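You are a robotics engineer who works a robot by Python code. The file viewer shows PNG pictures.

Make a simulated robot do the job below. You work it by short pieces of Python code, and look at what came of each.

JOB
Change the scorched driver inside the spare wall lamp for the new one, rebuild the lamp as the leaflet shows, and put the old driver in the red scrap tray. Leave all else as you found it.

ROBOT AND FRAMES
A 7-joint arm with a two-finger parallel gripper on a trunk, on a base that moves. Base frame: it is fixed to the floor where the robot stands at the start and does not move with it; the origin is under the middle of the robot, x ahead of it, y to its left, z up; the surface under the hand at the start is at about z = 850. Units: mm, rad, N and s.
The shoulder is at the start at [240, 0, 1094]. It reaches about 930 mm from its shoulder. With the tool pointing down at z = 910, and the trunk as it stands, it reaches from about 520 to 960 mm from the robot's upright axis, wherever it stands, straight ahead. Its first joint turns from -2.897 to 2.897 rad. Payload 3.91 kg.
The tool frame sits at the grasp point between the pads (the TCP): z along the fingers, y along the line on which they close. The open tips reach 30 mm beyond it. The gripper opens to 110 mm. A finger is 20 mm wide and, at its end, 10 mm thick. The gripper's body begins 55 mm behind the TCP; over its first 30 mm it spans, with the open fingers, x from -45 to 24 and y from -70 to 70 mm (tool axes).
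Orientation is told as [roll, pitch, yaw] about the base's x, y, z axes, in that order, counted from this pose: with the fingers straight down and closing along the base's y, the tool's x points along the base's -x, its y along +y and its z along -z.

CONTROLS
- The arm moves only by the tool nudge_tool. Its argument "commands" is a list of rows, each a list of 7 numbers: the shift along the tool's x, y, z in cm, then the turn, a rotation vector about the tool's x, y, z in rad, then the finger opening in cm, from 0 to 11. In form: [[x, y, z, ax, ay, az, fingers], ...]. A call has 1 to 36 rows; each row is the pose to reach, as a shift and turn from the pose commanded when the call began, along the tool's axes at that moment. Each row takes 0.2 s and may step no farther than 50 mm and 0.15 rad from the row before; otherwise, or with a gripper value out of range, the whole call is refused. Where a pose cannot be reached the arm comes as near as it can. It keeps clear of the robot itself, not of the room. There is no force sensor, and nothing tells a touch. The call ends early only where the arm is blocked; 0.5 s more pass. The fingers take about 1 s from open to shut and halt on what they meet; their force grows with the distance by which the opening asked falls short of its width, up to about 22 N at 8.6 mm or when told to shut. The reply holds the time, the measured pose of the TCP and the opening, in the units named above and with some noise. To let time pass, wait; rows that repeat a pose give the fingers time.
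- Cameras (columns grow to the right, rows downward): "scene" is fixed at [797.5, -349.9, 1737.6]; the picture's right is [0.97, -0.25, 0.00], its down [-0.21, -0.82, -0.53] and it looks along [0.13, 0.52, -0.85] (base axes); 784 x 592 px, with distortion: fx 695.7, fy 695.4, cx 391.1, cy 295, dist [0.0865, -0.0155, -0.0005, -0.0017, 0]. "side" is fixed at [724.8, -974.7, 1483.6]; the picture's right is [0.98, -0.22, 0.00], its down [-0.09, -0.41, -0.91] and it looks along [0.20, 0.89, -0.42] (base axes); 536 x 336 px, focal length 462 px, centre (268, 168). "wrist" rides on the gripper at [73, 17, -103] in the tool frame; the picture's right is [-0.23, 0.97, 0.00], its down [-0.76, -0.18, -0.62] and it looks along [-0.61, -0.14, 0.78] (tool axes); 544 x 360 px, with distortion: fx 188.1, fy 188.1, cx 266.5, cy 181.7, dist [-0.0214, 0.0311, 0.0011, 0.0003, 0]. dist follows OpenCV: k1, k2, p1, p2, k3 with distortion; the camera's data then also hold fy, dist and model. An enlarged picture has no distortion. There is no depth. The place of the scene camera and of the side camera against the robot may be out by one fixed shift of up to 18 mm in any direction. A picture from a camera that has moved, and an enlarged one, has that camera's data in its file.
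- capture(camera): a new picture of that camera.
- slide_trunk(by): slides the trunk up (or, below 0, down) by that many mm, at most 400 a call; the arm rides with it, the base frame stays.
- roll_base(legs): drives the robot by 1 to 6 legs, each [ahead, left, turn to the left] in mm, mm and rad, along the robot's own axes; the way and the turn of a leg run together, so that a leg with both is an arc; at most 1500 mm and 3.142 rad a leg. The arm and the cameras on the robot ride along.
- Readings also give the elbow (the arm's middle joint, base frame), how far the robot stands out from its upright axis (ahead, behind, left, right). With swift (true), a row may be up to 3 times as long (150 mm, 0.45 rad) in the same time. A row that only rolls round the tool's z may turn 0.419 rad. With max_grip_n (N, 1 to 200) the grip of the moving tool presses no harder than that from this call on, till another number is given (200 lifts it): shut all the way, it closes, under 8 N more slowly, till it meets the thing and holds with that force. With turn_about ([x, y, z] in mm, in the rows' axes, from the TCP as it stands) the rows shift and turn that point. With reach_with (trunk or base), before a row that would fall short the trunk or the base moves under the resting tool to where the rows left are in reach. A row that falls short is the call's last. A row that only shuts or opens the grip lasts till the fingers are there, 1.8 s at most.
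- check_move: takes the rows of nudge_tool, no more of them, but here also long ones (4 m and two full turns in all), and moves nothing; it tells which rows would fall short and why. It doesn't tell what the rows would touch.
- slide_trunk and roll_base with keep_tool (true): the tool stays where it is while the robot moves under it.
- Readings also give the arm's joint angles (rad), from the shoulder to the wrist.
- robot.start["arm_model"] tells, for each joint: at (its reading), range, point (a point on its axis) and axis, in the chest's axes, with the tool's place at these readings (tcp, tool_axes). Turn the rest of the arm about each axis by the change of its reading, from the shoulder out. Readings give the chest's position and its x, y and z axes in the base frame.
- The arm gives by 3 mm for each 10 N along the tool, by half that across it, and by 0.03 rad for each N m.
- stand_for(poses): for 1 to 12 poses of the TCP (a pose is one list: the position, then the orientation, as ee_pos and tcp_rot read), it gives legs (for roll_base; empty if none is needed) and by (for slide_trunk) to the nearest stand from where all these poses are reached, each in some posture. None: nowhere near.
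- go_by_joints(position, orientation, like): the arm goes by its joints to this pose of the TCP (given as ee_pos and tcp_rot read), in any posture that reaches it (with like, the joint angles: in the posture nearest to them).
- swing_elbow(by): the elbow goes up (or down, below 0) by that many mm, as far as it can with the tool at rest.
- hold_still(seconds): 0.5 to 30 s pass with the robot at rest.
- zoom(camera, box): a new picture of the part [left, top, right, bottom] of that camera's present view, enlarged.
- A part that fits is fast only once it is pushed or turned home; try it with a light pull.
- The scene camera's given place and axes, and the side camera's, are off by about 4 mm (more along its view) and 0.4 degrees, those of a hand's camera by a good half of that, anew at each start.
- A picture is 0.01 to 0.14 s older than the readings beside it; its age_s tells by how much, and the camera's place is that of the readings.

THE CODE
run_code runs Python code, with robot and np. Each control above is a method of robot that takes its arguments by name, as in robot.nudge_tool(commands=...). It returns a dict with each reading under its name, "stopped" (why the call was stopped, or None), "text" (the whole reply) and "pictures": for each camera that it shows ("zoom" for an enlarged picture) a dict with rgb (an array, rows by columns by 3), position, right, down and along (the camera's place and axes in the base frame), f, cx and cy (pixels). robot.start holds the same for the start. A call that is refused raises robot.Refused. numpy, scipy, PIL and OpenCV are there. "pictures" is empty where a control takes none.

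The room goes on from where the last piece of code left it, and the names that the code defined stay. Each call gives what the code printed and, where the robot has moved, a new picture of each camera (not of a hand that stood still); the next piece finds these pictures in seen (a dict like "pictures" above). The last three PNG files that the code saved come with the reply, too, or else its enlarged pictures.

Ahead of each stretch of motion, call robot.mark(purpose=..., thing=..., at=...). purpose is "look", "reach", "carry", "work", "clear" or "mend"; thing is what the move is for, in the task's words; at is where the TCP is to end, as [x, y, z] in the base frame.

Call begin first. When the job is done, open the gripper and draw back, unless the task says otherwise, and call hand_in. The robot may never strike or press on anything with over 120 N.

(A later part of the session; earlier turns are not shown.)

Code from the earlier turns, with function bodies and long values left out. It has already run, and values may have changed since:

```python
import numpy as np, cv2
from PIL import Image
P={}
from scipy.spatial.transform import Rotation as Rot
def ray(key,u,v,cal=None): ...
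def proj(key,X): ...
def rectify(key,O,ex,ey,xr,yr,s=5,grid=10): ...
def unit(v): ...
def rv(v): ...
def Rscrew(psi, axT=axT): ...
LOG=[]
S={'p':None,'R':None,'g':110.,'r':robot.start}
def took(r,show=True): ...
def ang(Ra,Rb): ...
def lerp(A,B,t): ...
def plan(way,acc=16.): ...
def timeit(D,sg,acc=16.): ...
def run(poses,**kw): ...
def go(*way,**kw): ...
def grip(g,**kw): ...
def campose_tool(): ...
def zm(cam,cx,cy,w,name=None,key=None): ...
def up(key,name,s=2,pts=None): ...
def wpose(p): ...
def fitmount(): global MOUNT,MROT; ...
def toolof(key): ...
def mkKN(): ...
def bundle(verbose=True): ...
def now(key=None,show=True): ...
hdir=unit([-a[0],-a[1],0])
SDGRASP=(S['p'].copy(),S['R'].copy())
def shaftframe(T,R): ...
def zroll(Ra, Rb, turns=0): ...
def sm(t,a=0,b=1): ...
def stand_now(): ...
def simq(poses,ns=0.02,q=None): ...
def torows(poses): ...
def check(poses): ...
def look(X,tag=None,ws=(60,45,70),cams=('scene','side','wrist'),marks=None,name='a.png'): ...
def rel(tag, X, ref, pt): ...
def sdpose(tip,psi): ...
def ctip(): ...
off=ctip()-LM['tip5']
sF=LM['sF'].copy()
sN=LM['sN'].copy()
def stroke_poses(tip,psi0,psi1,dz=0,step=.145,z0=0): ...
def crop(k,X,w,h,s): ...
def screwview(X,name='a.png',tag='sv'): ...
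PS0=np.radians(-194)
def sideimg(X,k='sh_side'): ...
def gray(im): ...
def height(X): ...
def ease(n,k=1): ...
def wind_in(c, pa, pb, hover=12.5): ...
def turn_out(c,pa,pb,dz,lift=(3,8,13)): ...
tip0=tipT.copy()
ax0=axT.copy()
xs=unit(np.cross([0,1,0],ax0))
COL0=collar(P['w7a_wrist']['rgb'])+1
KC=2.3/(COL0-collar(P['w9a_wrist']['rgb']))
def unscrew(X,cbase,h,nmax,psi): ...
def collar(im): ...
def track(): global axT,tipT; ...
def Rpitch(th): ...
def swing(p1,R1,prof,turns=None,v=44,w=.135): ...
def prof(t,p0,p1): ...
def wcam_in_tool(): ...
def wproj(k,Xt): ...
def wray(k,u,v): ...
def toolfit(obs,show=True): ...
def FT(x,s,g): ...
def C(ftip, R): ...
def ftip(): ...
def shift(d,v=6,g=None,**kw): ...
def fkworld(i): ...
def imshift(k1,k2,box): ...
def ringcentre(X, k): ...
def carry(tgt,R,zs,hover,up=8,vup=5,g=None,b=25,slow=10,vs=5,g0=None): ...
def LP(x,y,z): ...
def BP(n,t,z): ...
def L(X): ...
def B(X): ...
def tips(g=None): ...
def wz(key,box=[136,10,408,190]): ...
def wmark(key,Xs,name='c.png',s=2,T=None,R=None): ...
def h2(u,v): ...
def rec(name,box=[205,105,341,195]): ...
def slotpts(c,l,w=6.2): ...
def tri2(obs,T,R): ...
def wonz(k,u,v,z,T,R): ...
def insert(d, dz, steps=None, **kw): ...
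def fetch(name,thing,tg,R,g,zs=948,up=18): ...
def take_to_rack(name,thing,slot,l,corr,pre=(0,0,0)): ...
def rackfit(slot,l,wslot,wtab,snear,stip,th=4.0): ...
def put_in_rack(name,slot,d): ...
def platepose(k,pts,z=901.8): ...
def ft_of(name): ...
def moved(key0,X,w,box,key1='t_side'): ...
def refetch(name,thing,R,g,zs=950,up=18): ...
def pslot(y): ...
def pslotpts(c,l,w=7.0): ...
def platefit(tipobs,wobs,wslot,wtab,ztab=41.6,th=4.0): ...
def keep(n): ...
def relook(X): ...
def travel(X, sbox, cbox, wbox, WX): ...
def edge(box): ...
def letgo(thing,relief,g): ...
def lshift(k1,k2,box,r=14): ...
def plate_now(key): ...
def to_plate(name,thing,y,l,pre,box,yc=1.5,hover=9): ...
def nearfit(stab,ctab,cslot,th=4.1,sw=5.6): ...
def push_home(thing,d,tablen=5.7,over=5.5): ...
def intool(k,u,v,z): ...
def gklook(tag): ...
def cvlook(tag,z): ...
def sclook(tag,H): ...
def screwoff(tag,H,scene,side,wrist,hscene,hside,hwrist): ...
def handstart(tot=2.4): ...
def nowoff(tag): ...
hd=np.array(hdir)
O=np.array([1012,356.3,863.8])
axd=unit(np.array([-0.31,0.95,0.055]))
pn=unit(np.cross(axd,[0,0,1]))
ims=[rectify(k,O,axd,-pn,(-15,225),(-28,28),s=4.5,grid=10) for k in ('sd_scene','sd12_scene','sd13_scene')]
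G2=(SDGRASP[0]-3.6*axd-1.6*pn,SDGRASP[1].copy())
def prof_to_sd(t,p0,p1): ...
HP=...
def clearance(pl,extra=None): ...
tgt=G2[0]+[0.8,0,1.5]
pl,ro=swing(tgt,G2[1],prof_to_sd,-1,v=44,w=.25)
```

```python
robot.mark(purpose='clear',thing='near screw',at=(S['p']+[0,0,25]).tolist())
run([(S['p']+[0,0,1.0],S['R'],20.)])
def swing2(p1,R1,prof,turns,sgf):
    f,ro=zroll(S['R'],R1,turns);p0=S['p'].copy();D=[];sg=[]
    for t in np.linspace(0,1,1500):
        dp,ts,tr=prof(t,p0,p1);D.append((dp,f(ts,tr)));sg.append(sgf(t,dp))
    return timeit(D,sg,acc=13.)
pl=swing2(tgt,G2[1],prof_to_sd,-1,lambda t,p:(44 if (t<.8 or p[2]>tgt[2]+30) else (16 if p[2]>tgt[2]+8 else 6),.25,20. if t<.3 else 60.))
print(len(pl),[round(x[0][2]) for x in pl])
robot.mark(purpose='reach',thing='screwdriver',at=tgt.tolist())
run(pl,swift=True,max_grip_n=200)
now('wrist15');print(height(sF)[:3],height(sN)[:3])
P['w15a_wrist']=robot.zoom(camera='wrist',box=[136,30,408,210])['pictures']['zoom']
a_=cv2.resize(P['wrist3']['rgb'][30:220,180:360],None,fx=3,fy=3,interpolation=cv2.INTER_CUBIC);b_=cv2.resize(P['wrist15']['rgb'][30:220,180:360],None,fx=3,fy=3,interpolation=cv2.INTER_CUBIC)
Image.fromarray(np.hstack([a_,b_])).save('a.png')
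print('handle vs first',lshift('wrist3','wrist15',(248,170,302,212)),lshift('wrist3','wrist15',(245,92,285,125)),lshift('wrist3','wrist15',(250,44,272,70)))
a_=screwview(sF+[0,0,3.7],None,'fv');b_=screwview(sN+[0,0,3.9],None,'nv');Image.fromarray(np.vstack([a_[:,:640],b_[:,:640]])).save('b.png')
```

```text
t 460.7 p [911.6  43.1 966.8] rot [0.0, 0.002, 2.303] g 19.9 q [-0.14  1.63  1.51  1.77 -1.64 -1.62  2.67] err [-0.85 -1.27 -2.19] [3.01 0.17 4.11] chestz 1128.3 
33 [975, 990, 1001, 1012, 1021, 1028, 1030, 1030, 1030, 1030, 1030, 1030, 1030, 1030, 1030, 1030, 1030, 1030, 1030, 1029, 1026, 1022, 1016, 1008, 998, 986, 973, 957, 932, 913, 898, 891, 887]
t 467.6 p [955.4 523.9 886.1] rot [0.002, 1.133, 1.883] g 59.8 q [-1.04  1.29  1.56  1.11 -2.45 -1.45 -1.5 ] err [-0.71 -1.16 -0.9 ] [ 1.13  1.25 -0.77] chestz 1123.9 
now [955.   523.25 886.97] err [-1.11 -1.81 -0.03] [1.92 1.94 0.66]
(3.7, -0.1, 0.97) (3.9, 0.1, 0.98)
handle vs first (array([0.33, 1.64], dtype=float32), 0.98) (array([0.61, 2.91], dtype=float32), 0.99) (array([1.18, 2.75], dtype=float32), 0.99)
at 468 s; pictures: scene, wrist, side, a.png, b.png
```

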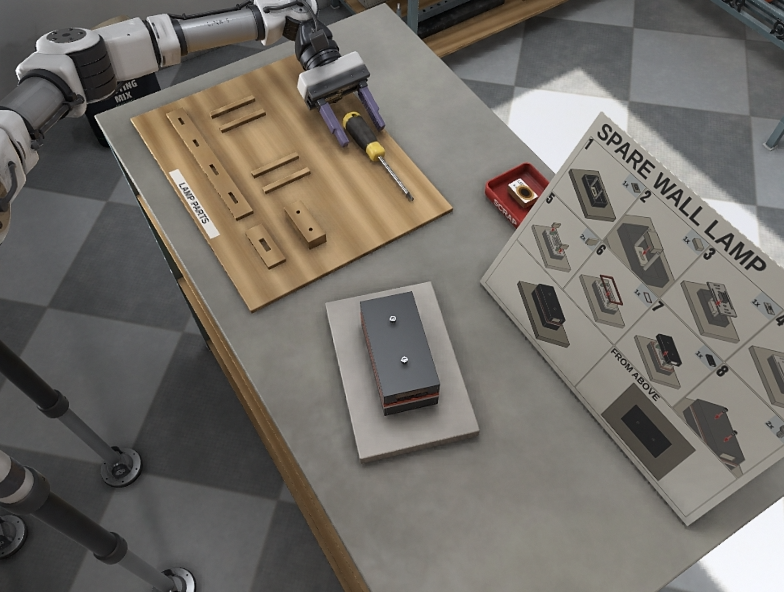

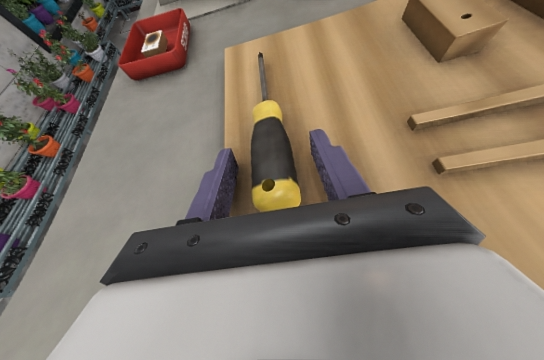

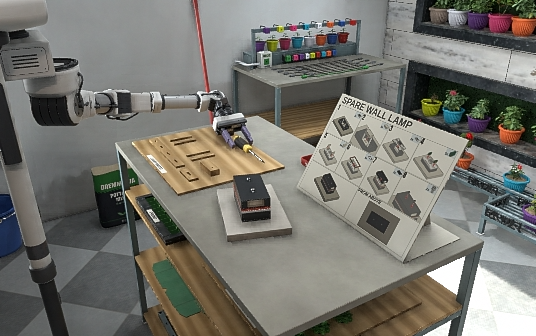

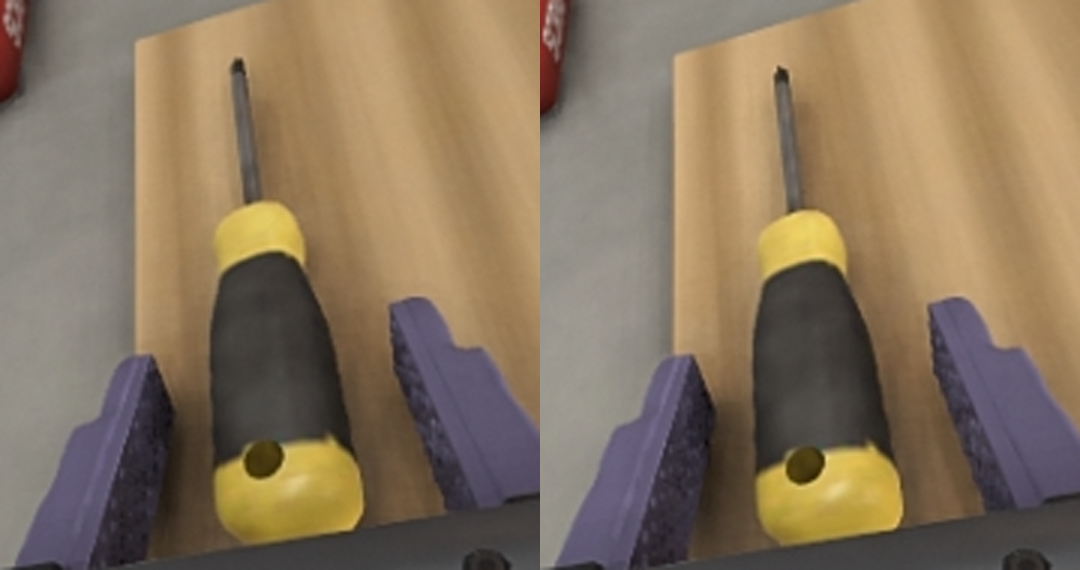

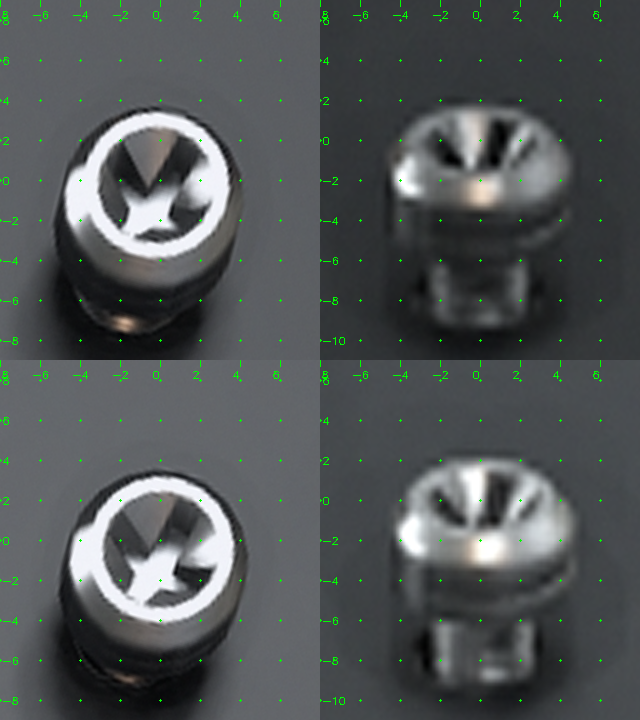

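```python
p1=S['p']+[0,0,-2.3]-hd*.7+pn*-.1
run([(p1,S['R'],50.),(p1,S['R'],0.)],max_grip_n=200)
now('wrist16');G2=(S['p'].copy(),S['R'].copy())
print('handle vs first',lshift('wrist4','wrist16',(255,170,295,208)),lshift('wrist4','wrist16',(245,92,285,125)),lshift('wrist4','wrist16',(250,44,272,70)),S['r']['grip_width'])
P['w16a_wrist']=zm('wrist',262,70,90,None,'w16a_wrist');print(collar(P['w16a_wrist']['rgb']),COL0)
for k in ('w4a_wrist','w5a_wrist','w7a_wrist','w9a_wrist','w11a_wrist','trk_wrist','w16a_wrist'): print(k,P[k]['f'],P[k]['cx'],P[k]['cy'])
Image.fromarray(np.vstack([np.hstack([P['w4a_wrist']['rgb'],P['w5a_wrist']['rgb']]),np.hstack([P['trk_wrist']['rgb'],P['w16a_wrist']['rgb']])])).save('a.png')
```

```text
t 469.0 p [953.8 525.1 884.1] rot [0.0, 1.133, 1.883] g 32.9 q [-1.04  1.28  1.56  1.1  -2.45 -1.45 -1.5 ] err [-2.   -0.59 -0.6 ] [1.39 0.45 1.04] chestz 1123.9 
now [954.31 524.79 883.04] err [-1.49 -0.9  -1.66] [ 0.66 -0.41 -0.04]
handle vs first (array([-0.61, -0.23], dtype=float32), 1.0) (array([ 0.32, -0.24], dtype=float32), 0.99) (array([ 1.37, -0.78], dtype=float32), 0.99) 32.9
344.93008655309677 344.1742162257433
w4a_wrist 1125.2 299.2 850.3
w5a_wrist 678.9 241.3 655.3
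w7a_wrist 1125.2 299.2 850.3
w9a_wrist 1125.2 299.2 850.3
w11a_wrist 376.6 280.9 313.0
trk_wrist 1125.2 299.2 850.3
w16a_wrist 1125.2 299.2 850.3
at 469 s; pictures: scene, wrist, side, a.png
```

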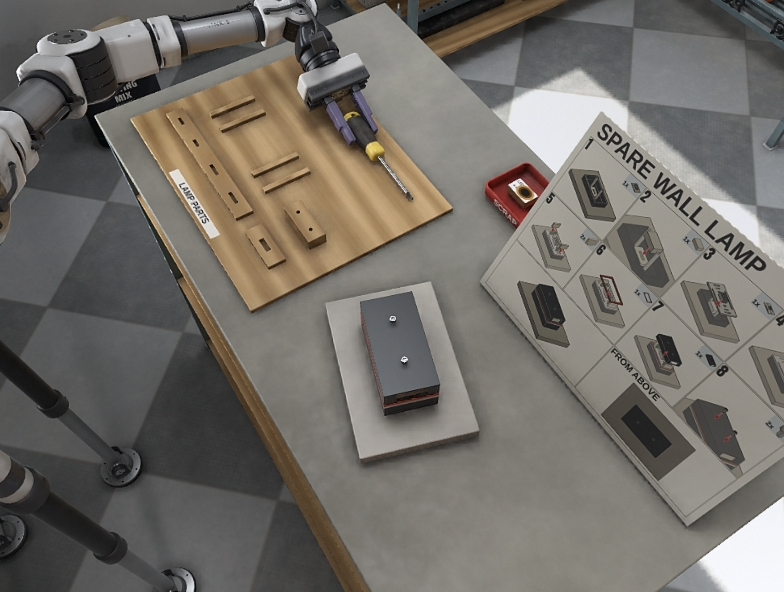

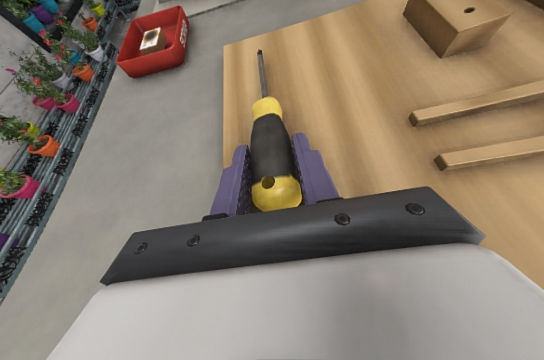

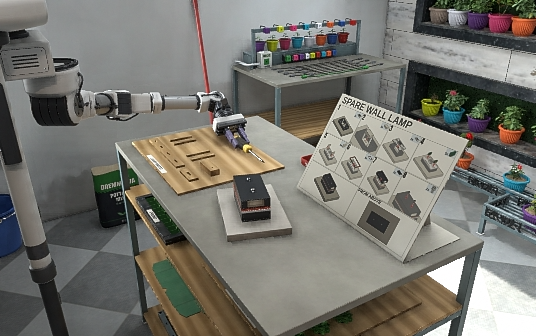

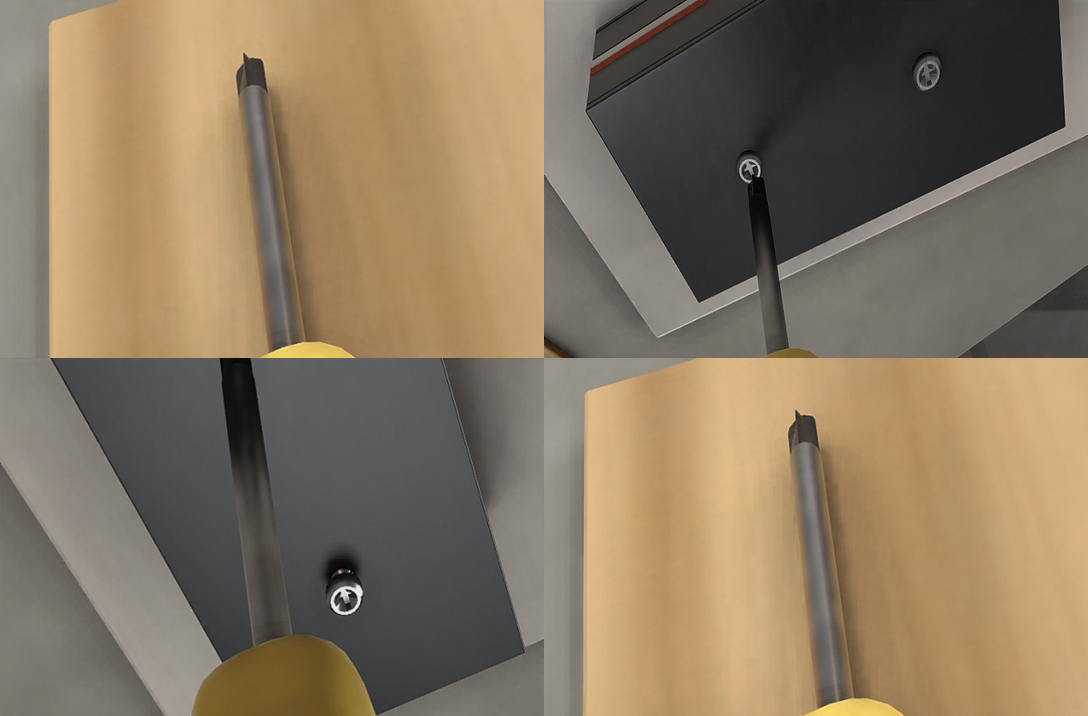

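```python
tipT=tip0.copy();axT=unit(ax0.copy())
for l in LOG:
    if 15<l[0]<40: print(round(l[0],1),l[3],l[6],l[7][2])
def tipswing(tip1,R1,zmid,lift=0.,a=(0,.45),b=(.05,.85),rot=(.0,.8),v=44,w=.135,g=None,slow=(20,14,6,6)):
    t0=ctip()+[0,0,lift];R0_=S['R'].copy();wv=Rot.from_matrix(R0_.T@R1).as_rotvec();D=[];sg=[]
    for t in np.linspace(0,1,1200):
        p=t0+(tip1-t0)*sm(t,*b);p[2]=t0[2]+(zmid-t0[2])*sm(t,*a)+(tip1[2]-zmid)*sm(t,.62,1)
        R=R0_@rv(wv*sm(t,*rot));D.append((p-R@tipT,R));h=p[2]-tip1[2]
        sg.append((v if (t<.7 or h>slow[0]) else (slow[1] if h>slow[2] else slow[3]),w,0.))
    return timeit(D,sg,acc=13.)
psiF=np.radians(43)
cF=sF+off+[0,0,3.7]
pl=tipswing(cF+[0,0,8],Rscrew(psiF,axT),990,lift=36)
cz=S['r']['chest position'][2];sh=lambda pl,dz:[(p-[0,0,dz],R,g) for p,R,g in pl]
q=simq(sh(pl,36));print(len(pl));print(np.c_[q,[ (p+R@tipT)[2] for p,R,g in pl]][::2].round(2));print(clearance(pl,[tipT]).round(0)[::2])
for X in (sF,sN):
    st=[(*sdpose(X+off+[0,0,-3],a),0.) for a in np.radians(np.arange(43,-215,-12))]
    q2=simq(sh(st,36),q=q[-1,:7]);print(np.c_[np.arange(43,-215,-12),q2][::2].round(2))
```

```text
17.9 [ 924.6  100.  1125.6] [-0.1   1.86  1.5   1.38 -2.14 -1.96  2.28] 1158.6
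19.2 [ 922.1  100.8 1113.8] [-0.11  1.84  1.51  1.41 -2.12 -1.94  2.27] 1158.7
22.5 [ 915.9  113.  1113.9] [-0.48  1.89  1.45  1.77 -2.19 -1.34  0.8 ] 1158.7
28.3 [ 909.6   95.1 1124.6] [-0.1   2.02  1.57  1.7  -1.83 -1.86 -2.61] 1158.6
32.9 [ 921.7  100.9 1114.6] [-0.11  1.85  1.52  1.41 -2.13 -1.94  2.31] 1159.6
19
[[ -1.03   1.29   1.55   1.1   -2.44  -1.46  -1.5    0.   905.36]
 [ -1.01   1.4    1.53   1.19  -2.38  -1.45  -1.52   0.   927.5 ]
 [ -0.99   1.55   1.5    1.35  -2.3   -1.43  -1.57   0.   956.3 ]
 [ -0.94   1.71   1.46   1.49  -2.22  -1.42  -1.63   0.   977.45]
 [ -0.87   1.86   1.43   1.62  -2.14  -1.42  -1.7    0.   988.94]
 [ -0.76   1.99   1.41   1.73  -2.03  -1.44  -1.79   0.   990.  ]
 [ -0.58   2.09   1.41   1.81  -1.93  -1.52  -1.9    0.01 990.  ]
 [ -0.34   2.14   1.45   1.84  -1.83  -1.64  -2.     0.01 984.47]
 [ -0.23   2.1    1.48   1.87  -1.76  -1.69  -2.07   0.   963.08]
 [ -0.23   2.05   1.48   1.89  -1.71  -1.7   -2.09   0.   949.33]]
[[ 957.  526.  927.  903.  999. 1148.  325.]
 [ 965.  513.  971.  928.  999. 1160.  300.]
 [ 972.  473. 1036.  956.  999. 1161.  240.]
 [ 973.  420. 1090.  977.  999. 1146.  162.]
 [ 968.  357. 1131.  989.  999. 1116.   48.]
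 [ 957.  285. 1154.  990.  999. 1075.  -39.]
 [ 939.  207. 1167.  990.  296. 1023. -130.]
 [ 916.  129. 1166.  984.   44.  963. -217.]
 [ 905.   98. 1145.  963.   23.  939. -247.]
 [ 905.   98. 1131.  949.    9.  939. -247.]]
[[  43.     -0.22    2.02    1.49    1.9    -1.68   -1.7    -2.11    0.  ]
 [  19.     -0.32    1.95    1.4     2.01   -1.6    -1.61   -1.73    0.  ]
 [  -5.     -0.42    1.86    1.33    2.07   -1.56   -1.53   -1.3     0.  ]
 [ -29.     -0.48    1.76    1.28    2.07   -1.6    -1.46   -0.82    0.  ]
 [ -53.     -0.5     1.67    1.24    2.01   -1.69   -1.45   -0.32    0.  ]
 [ -77.     -0.47    1.61    1.21    1.91   -1.81   -1.51    0.17    0.  ]
 [-101.     -0.41    1.58    1.2     1.78   -1.9    -1.63    0.63    0.  ]
 [-125.     -0.32    1.58    1.2     1.64   -1.97   -1.77    1.06    0.  ]
 [-149.     -0.23    1.61    1.23    1.52   -2.     -1.9     1.47    0.  ]
 [-173.     -0.15    1.67    1.3     1.44   -2.02   -2.      1.88    0.01]
 [-197.     -0.1     1.79    1.45    1.41   -2.05   -2.01    2.32    1.15]]
[[  43.     -0.04    2.02    1.55    1.79   -1.69   -1.72   -2.17    0.  ]
 [  19.     -0.14    1.97    1.46    1.91   -1.6    -1.63   -1.8     0.  ]
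 [  -5.     -0.24    1.89    1.38    1.98   -1.56   -1.53   -1.38    0.  ]
 [ -29.     -0.31    1.8     1.32    2.     -1.58   -1.46   -0.92    0.  ]
 [ -53.     -0.34    1.71    1.27    1.96   -1.66   -1.43   -0.42    0.  ]
 [ -77.     -0.33    1.64    1.24    1.87   -1.77   -1.48    0.08    0.  ]
 [-101.     -0.27    1.6     1.22    1.74   -1.87   -1.59    0.55    0.  ]
 [-125.     -0.18    1.59    1.21    1.59   -1.95   -1.73    0.99    0.  ]
 [-149.     -0.09    1.61    1.24    1.46   -1.98   -1.87    1.4     0.  ]
 [-173.     -0.      1.66    1.29    1.35   -1.99   -1.99    1.82    0.01]
 [-197.      0.06    1.78    1.45    1.3    -2.04   -2.01    2.27    1.99]]
at 469 s; pictures: none, as the robot has not moved
```

```python
robot.mark(purpose='carry',thing='screwdriver to the far screw',at=sdpose(cF+[0,0,8],psiF)[0].tolist())
z0=S['r']['chest position'][2]
r=robot.slide_trunk(by=36);S['p']=S['p']+[0,0,36];took(r)
zm('wrist',262,70,90,None,'w17a_wrist')
pl=tipswing(cF+[0,0,8],Rscrew(psiF,axT),990)
run(pl)
zm('wrist',262,70,90,None,'w18a_wrist');print(collar(P['w17a_wrist']['rgb']),collar(P['w18a_wrist']['rgb']),COL0)
def tiplook(tag,X):
    look(X+[0,0,5],tag,ws=(40,22,40));up(tag+'z_side','b.png',2,[X]);up(tag+'z_wrist','c.png',2);up(tag+'z_scene','a.png',1,[X]);now()
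tiplook('t1',sF+[0,0,3.7])
```

```text
t 469.9 p [953.2 524.4 919.6] rot [0.001, 1.131, 1.882] g 32.9 q [-1.04  1.28  1.56  1.1  -2.45 -1.45 -1.5 ] err [-2.6  -1.29 -1.1 ] [ 3.17  1.46 -0.87] chestz 1161.8 
t 474.2 p [ 905.1   96.7 1128.4] rot [-0.001, -0.388, 0.75] g 33.0 q [-0.22  2.    1.46  1.89 -1.68 -1.74 -2.1 ] err [ 0.32 -1.63 -2.79] [ 0.3   2.72 -0.28] chestz 1161.8 
344.88513922691345 344.45780813694 344.1742162257433
now [ 906.7    98.14 1127.77] err [ 1.91 -0.19 -3.42] [ 1.13  1.68 -1.21]
at 474 s; pictures: scene, wrist, side, b.png, c.png, a.png
```

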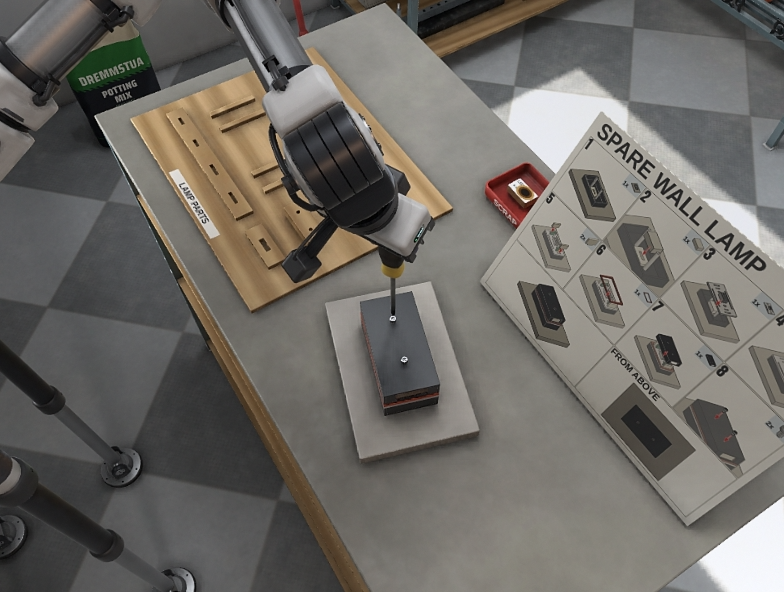

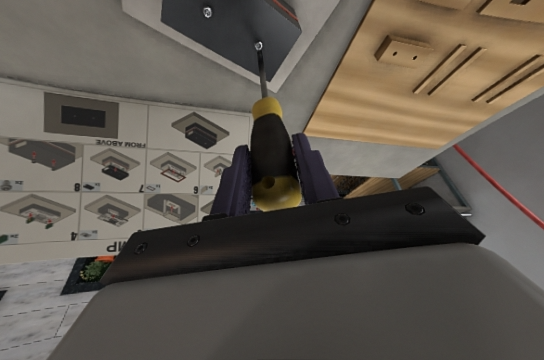

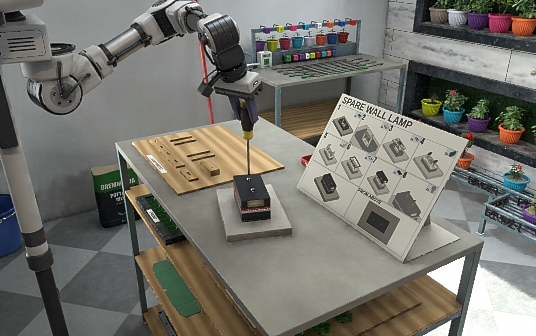

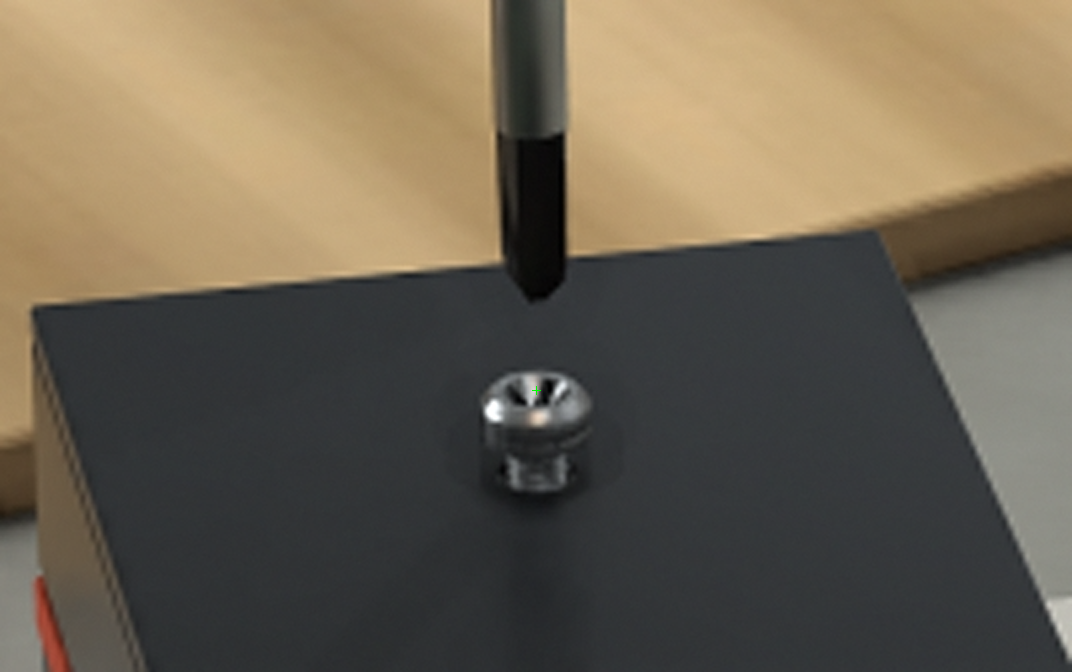

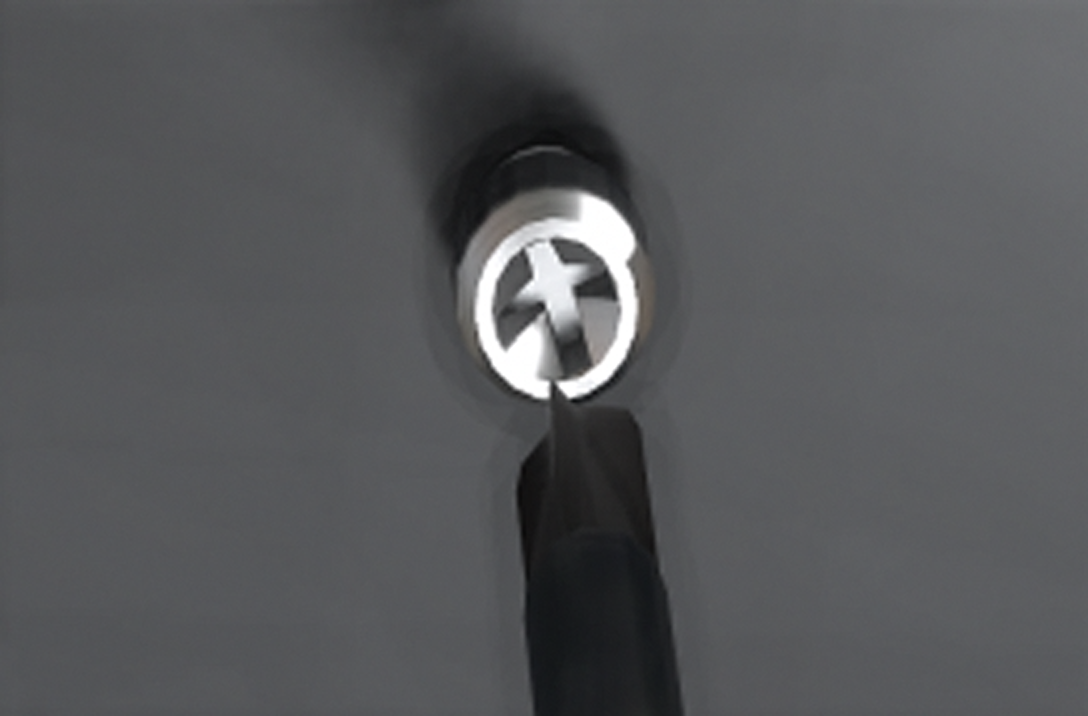

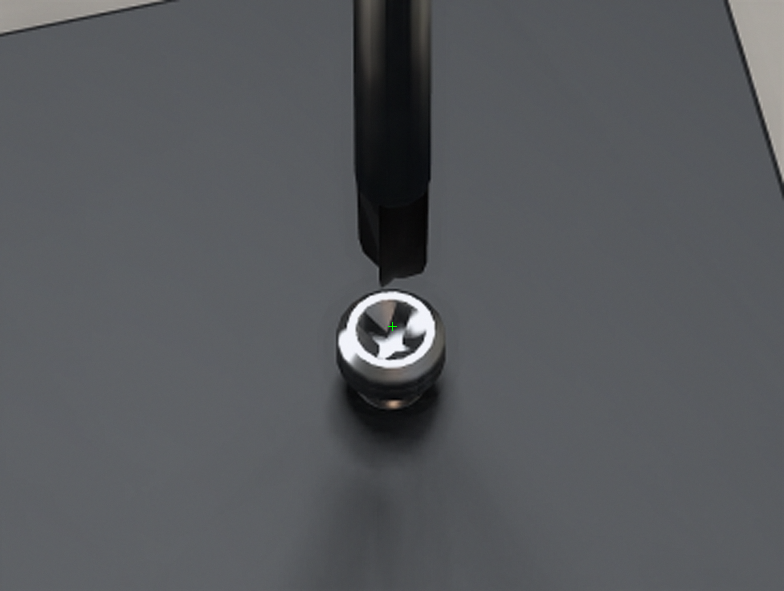

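```python
def plane(k,a_,b_,d=(0,0)):
    o,d1=ray(k,a_[0]+d[0],a_[1]+d[1]);o,d2=ray(k,b_[0]+d[0],b_[1]+d[1]);n=unit(np.cross(d1,d2));return n,n@o
def tipfrom(tag,X,side,scene,wrist):
    # each: (screw top px, shaft pt far from tip, shaft pt near tip); side's near pt is the tip itself
    Ns=[];ds={}
    for c,(ref,a_,b_) in zip(('side','scene','wrist'),(side,scene,wrist)):
        f=(lambda p:np.array(p,float)) if c=='scene' else (lambda p:np.array(h2(*p)))
        k=tag+'z_'+c;d=proj(k,X)-f(ref);ds[c]=d;Ns.append(plane(k,f(a_),f(b_),d))
    o,d=ray(tag+'z_side',*(np.array(h2(*side[2]))+ds['side']))
    n,c=Ns[2];T=o+d*(c-n@o)/(n@d)
    ax=unit(np.cross(Ns[0][0],Ns[2][0]));ax*=-np.sign(ax[2])
    print('tip-screw',T-X,'scene residual',Ns[1][0]@T-Ns[1][1],'axis',ax.round(3).tolist());return T
X=sF+[0,0,3.7]
T=tipfrom('t1',X,((537,391),(529,0),(536,304)),((391,329),(393,0),(393,190)),((556,311),(607,716),(589,540)))
print('cmd tip - X',ctip()-X)
print('tipT in wrist px',wproj('w18a_wrist',tipT),wproj('w18a_wrist',tipT-axT*17),wproj('w18a_wrist',tipT-axT*90))
Image.fromarray(np.vstack([np.hstack([P['w7a_wrist']['rgb'],P['w18a_wrist']['rgb']]),np.hstack([P['w4a_wrist']['rgb'],P['w17a_wrist']['rgb']])])).save('a.png')
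```

```text
tip-screw [0.13 0.48 7.75] scene residual 0.12757984126881183 axis [0.009, 0.023, -1.0]
cmd tip - X [-0.4   0.61  9.97]
tipT in wrist px [250.08  57.54] [255.72 103.18] [285.87 347.29]
at 474 s; pictures: a.png
```

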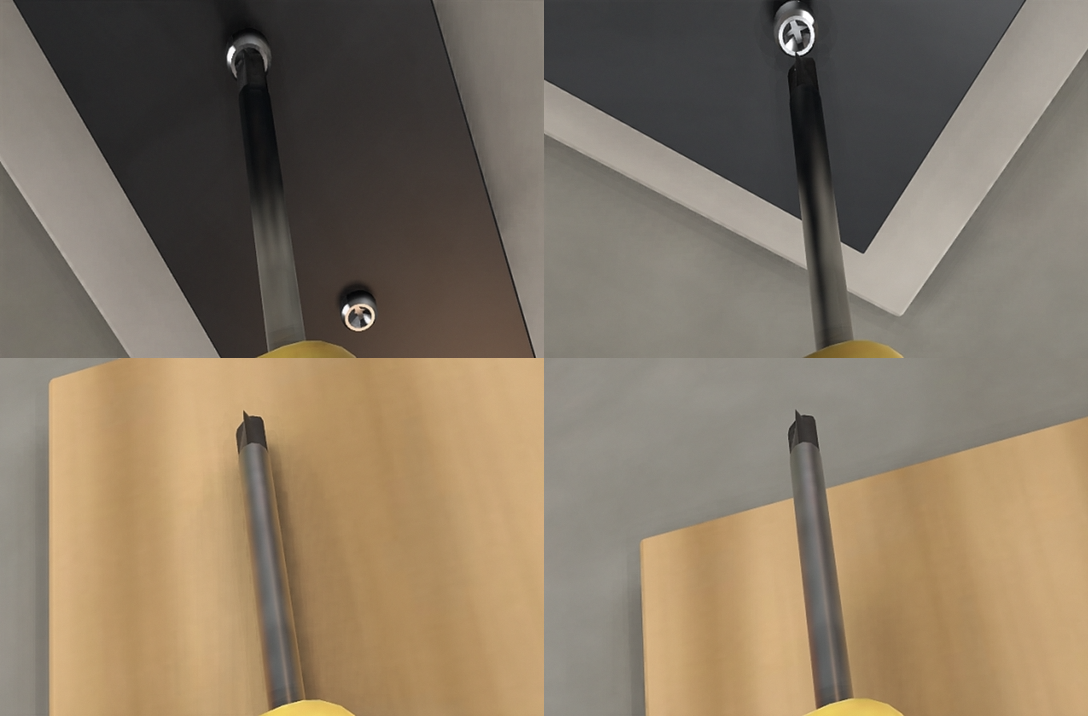

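```python
tip0=np.array([59.9,1.6,172.0]);ax0=unit(np.array([0.38,0.012,0.925]))
print('creep',track(),tipT,axT)
off1=ctip()-T;print('off here',off1)
c=X+off1+[0,0,-5.6]
robot.mark(purpose='work',thing='far screw: tighten it with the screwdriver',at=sdpose(c,psiF)[0].tolist())
run([(*sdpose(c+[0,0,z],psiF),0.) for z in(11,8,5,2.2,0)])
tiplook('t2',X);print('creep',track(),height(sF)[:3])
```

```text
creep -0.04114009183017373 [ 59.86   1.6  172.02] [0.37 0.01 0.93]
off here [-1.66  1.4   2.22]
t 475.6 p [ 904.    98.1 1117.5] rot [-0.008, -0.384, 0.752] g 33.0 q [-0.23  1.98  1.47  1.91 -1.66 -1.72 -2.12] err [-0.65 -2.   -0.42] [5.19 1.14 0.85] chestz 1161.9 
now [ 904.72   97.53 1117.1 ] err [ 0.07 -2.57 -0.82] [4.74 2.19 2.51]
creep 0.017244340947405304 (3.5, -0.1, 0.95)
at 476 s; pictures: scene, wrist, side, b.png, c.png, a.png
```

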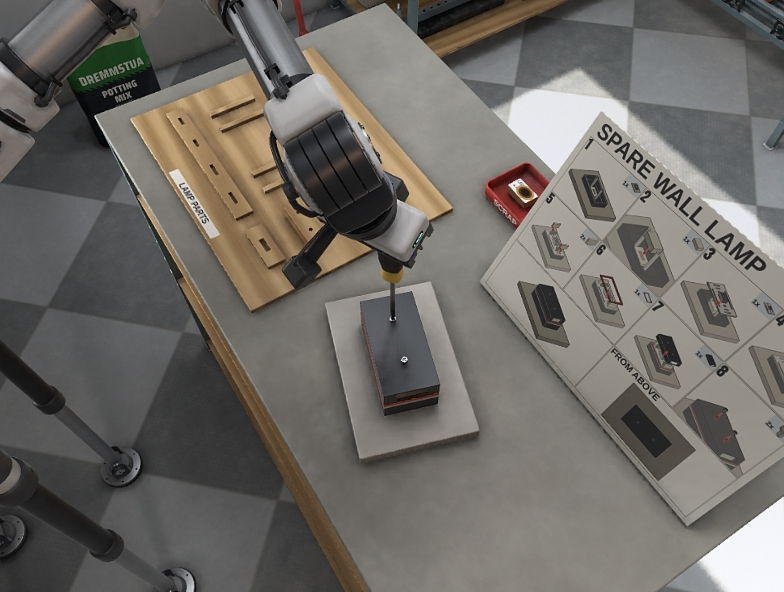

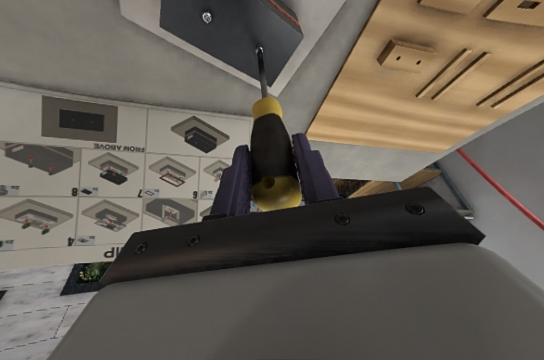

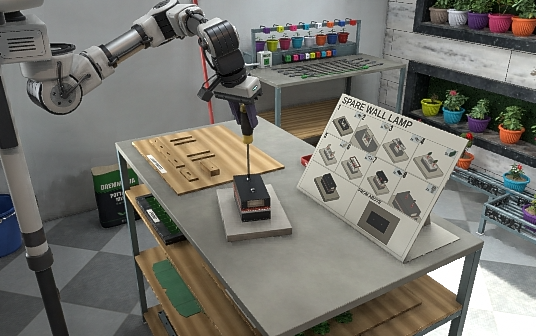

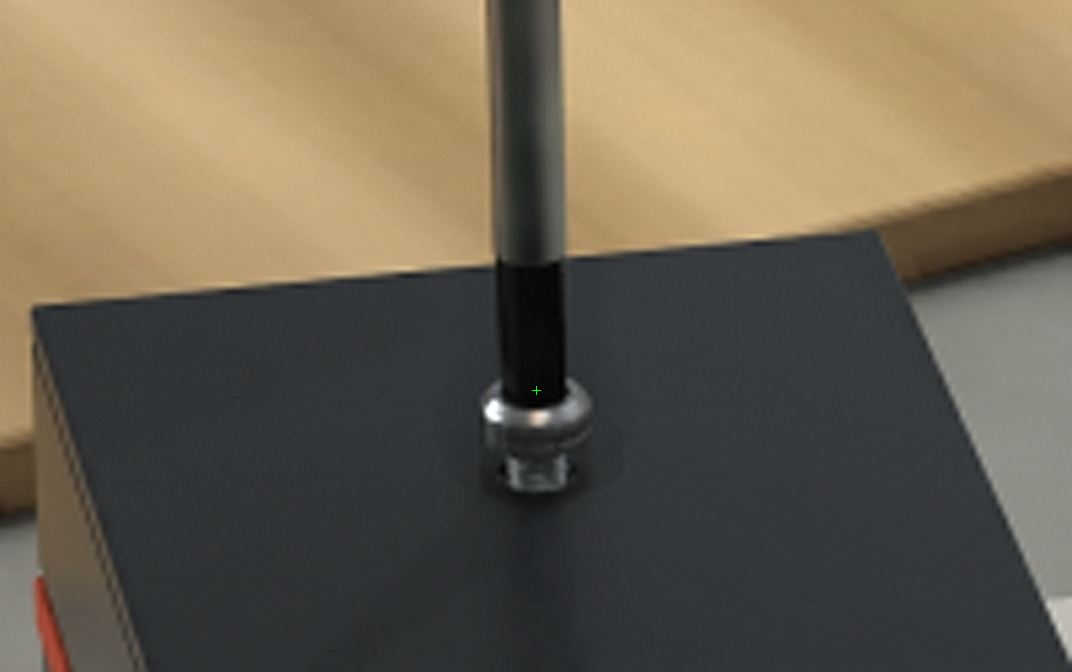

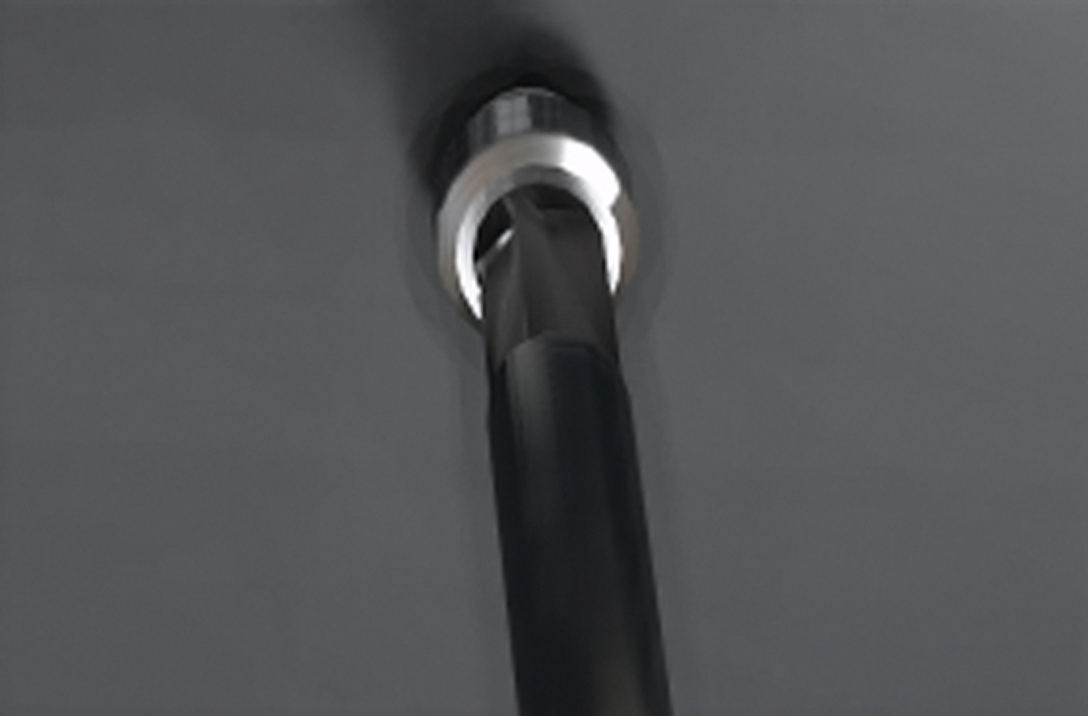

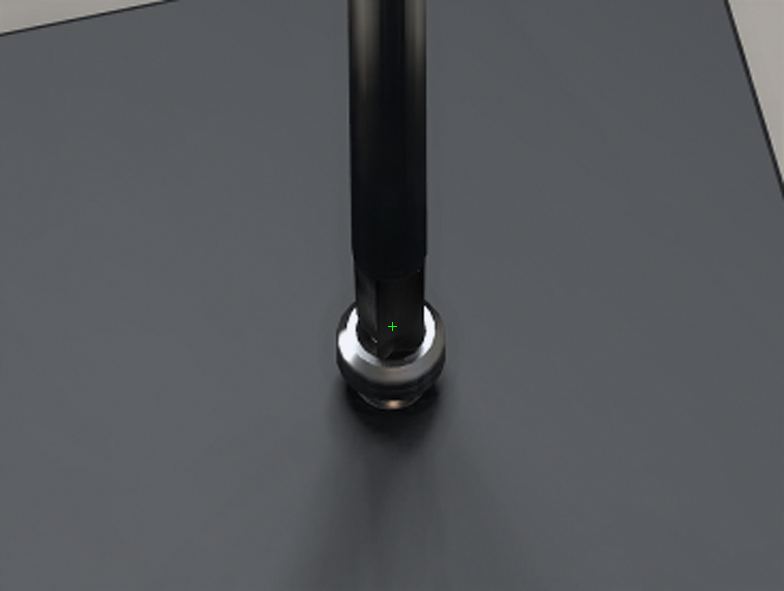

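```python
def turn_in(c,pa,pb,dc,lift=(3,8,13)):
    n=int(np.ceil(abs(pb-pa)/0.1488))+1;dc=np.asarray(dc,float)
    pl=[(*sdpose(c+dc*t,pa+(pb-pa)*t),0.) for t in ease(n,1)]
    return pl+[(*sdpose(c+dc+[0,0,z],pb),0.) for z in lift]
off0=np.array([-0.6,0.7,2.1])
run(turn_in(c,psiF,PS0,off0-off1+[0,0,-.53]))
print('creep',track(),height(sF)[:3])
X=sF+[0,0,3.17];tiplook('t3',X);Image.fromarray(screwview(X,None)).save('a.png')
```

```text
t 482.4 p [ 918.8  101.5 1130.1] rot [-0.016, -0.382, 2.907] g 33.0 q [-0.11  1.88  1.52  1.42 -2.14 -1.94  2.3 ] err [-1.56 -0.6  -0.17] [ 2.86 -0.31  6.11] chestz 1162.7 
creep 1.3634936754021696 (3.1, -0.1, 0.98)
now [ 919.92  100.68 1128.97] err [-0.45 -1.42 -1.3 ] [2.91 0.78 3.24]
at 482 s; pictures: scene, wrist, side, b.png, c.png, a.png
```

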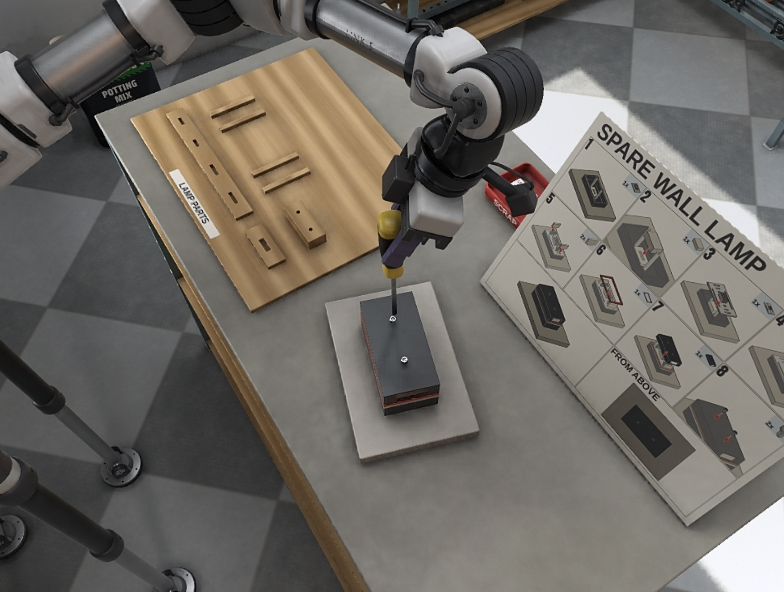

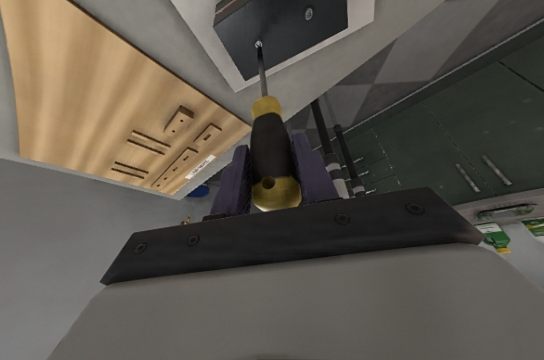

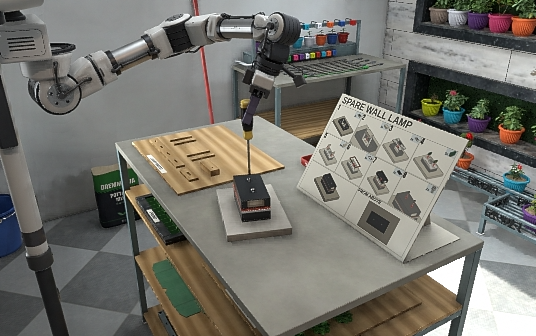

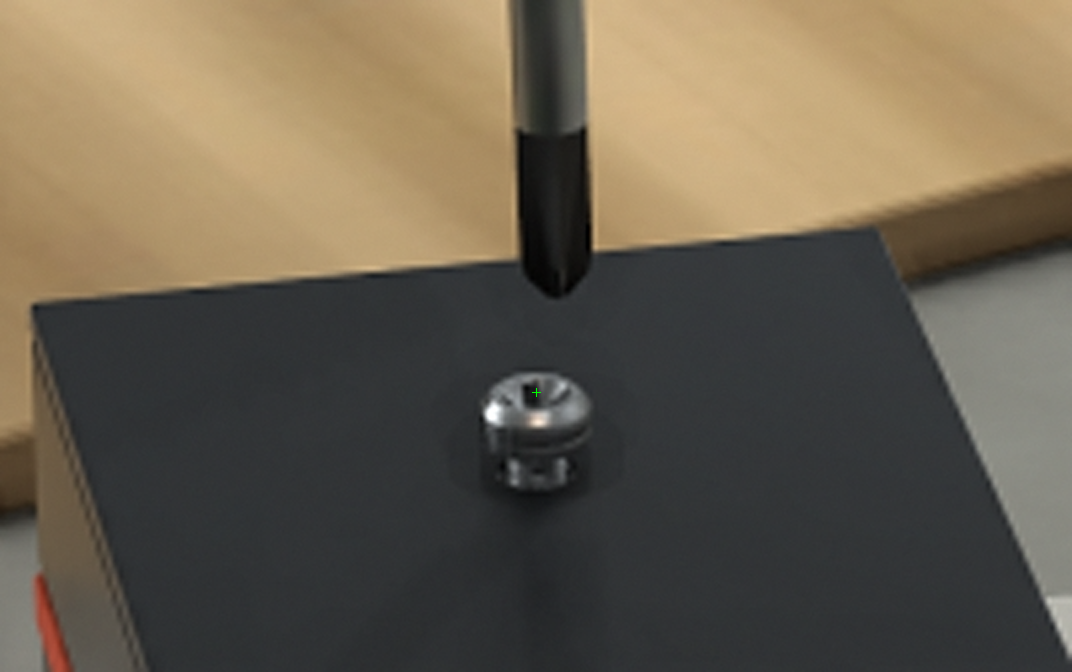

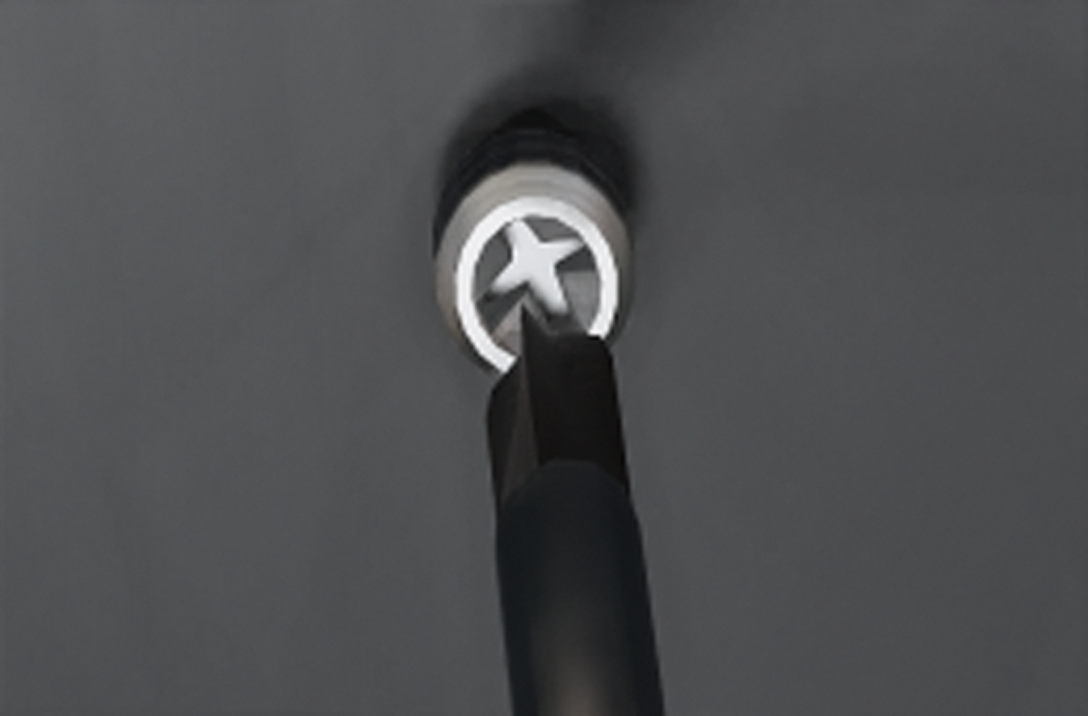

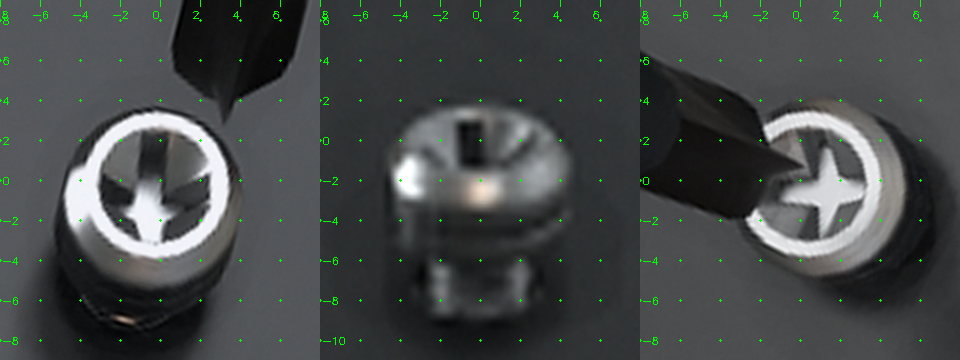

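```python
PS1=np.radians(82)
offs=np.array([-1.2,1.0,2.1])
c=X+offs+[0,0,-5.3]
run(wind_in(c,PS0,PS1)[:-3],swift=True)
print('creep',track());tiplook('t4',X)
```

```text
t 486.7 p [ 906.8   95.4 1125.8] rot [-0.013, -0.392, 1.432] g 33.0 q [-0.1   2.02  1.57  1.7  -1.84 -1.87 -2.69] err [-3.12 -1.25 -2.2 ] [ 2.43 -0.36 -1.74] chestz 1162.7 
creep 2.0309609045208927
now [ 908.79   94.43 1125.65] err [-1.12 -2.22 -2.35] [3.71 1.6  2.08]
at 487 s; pictures: scene, wrist, side, b.png, c.png, a.png
```

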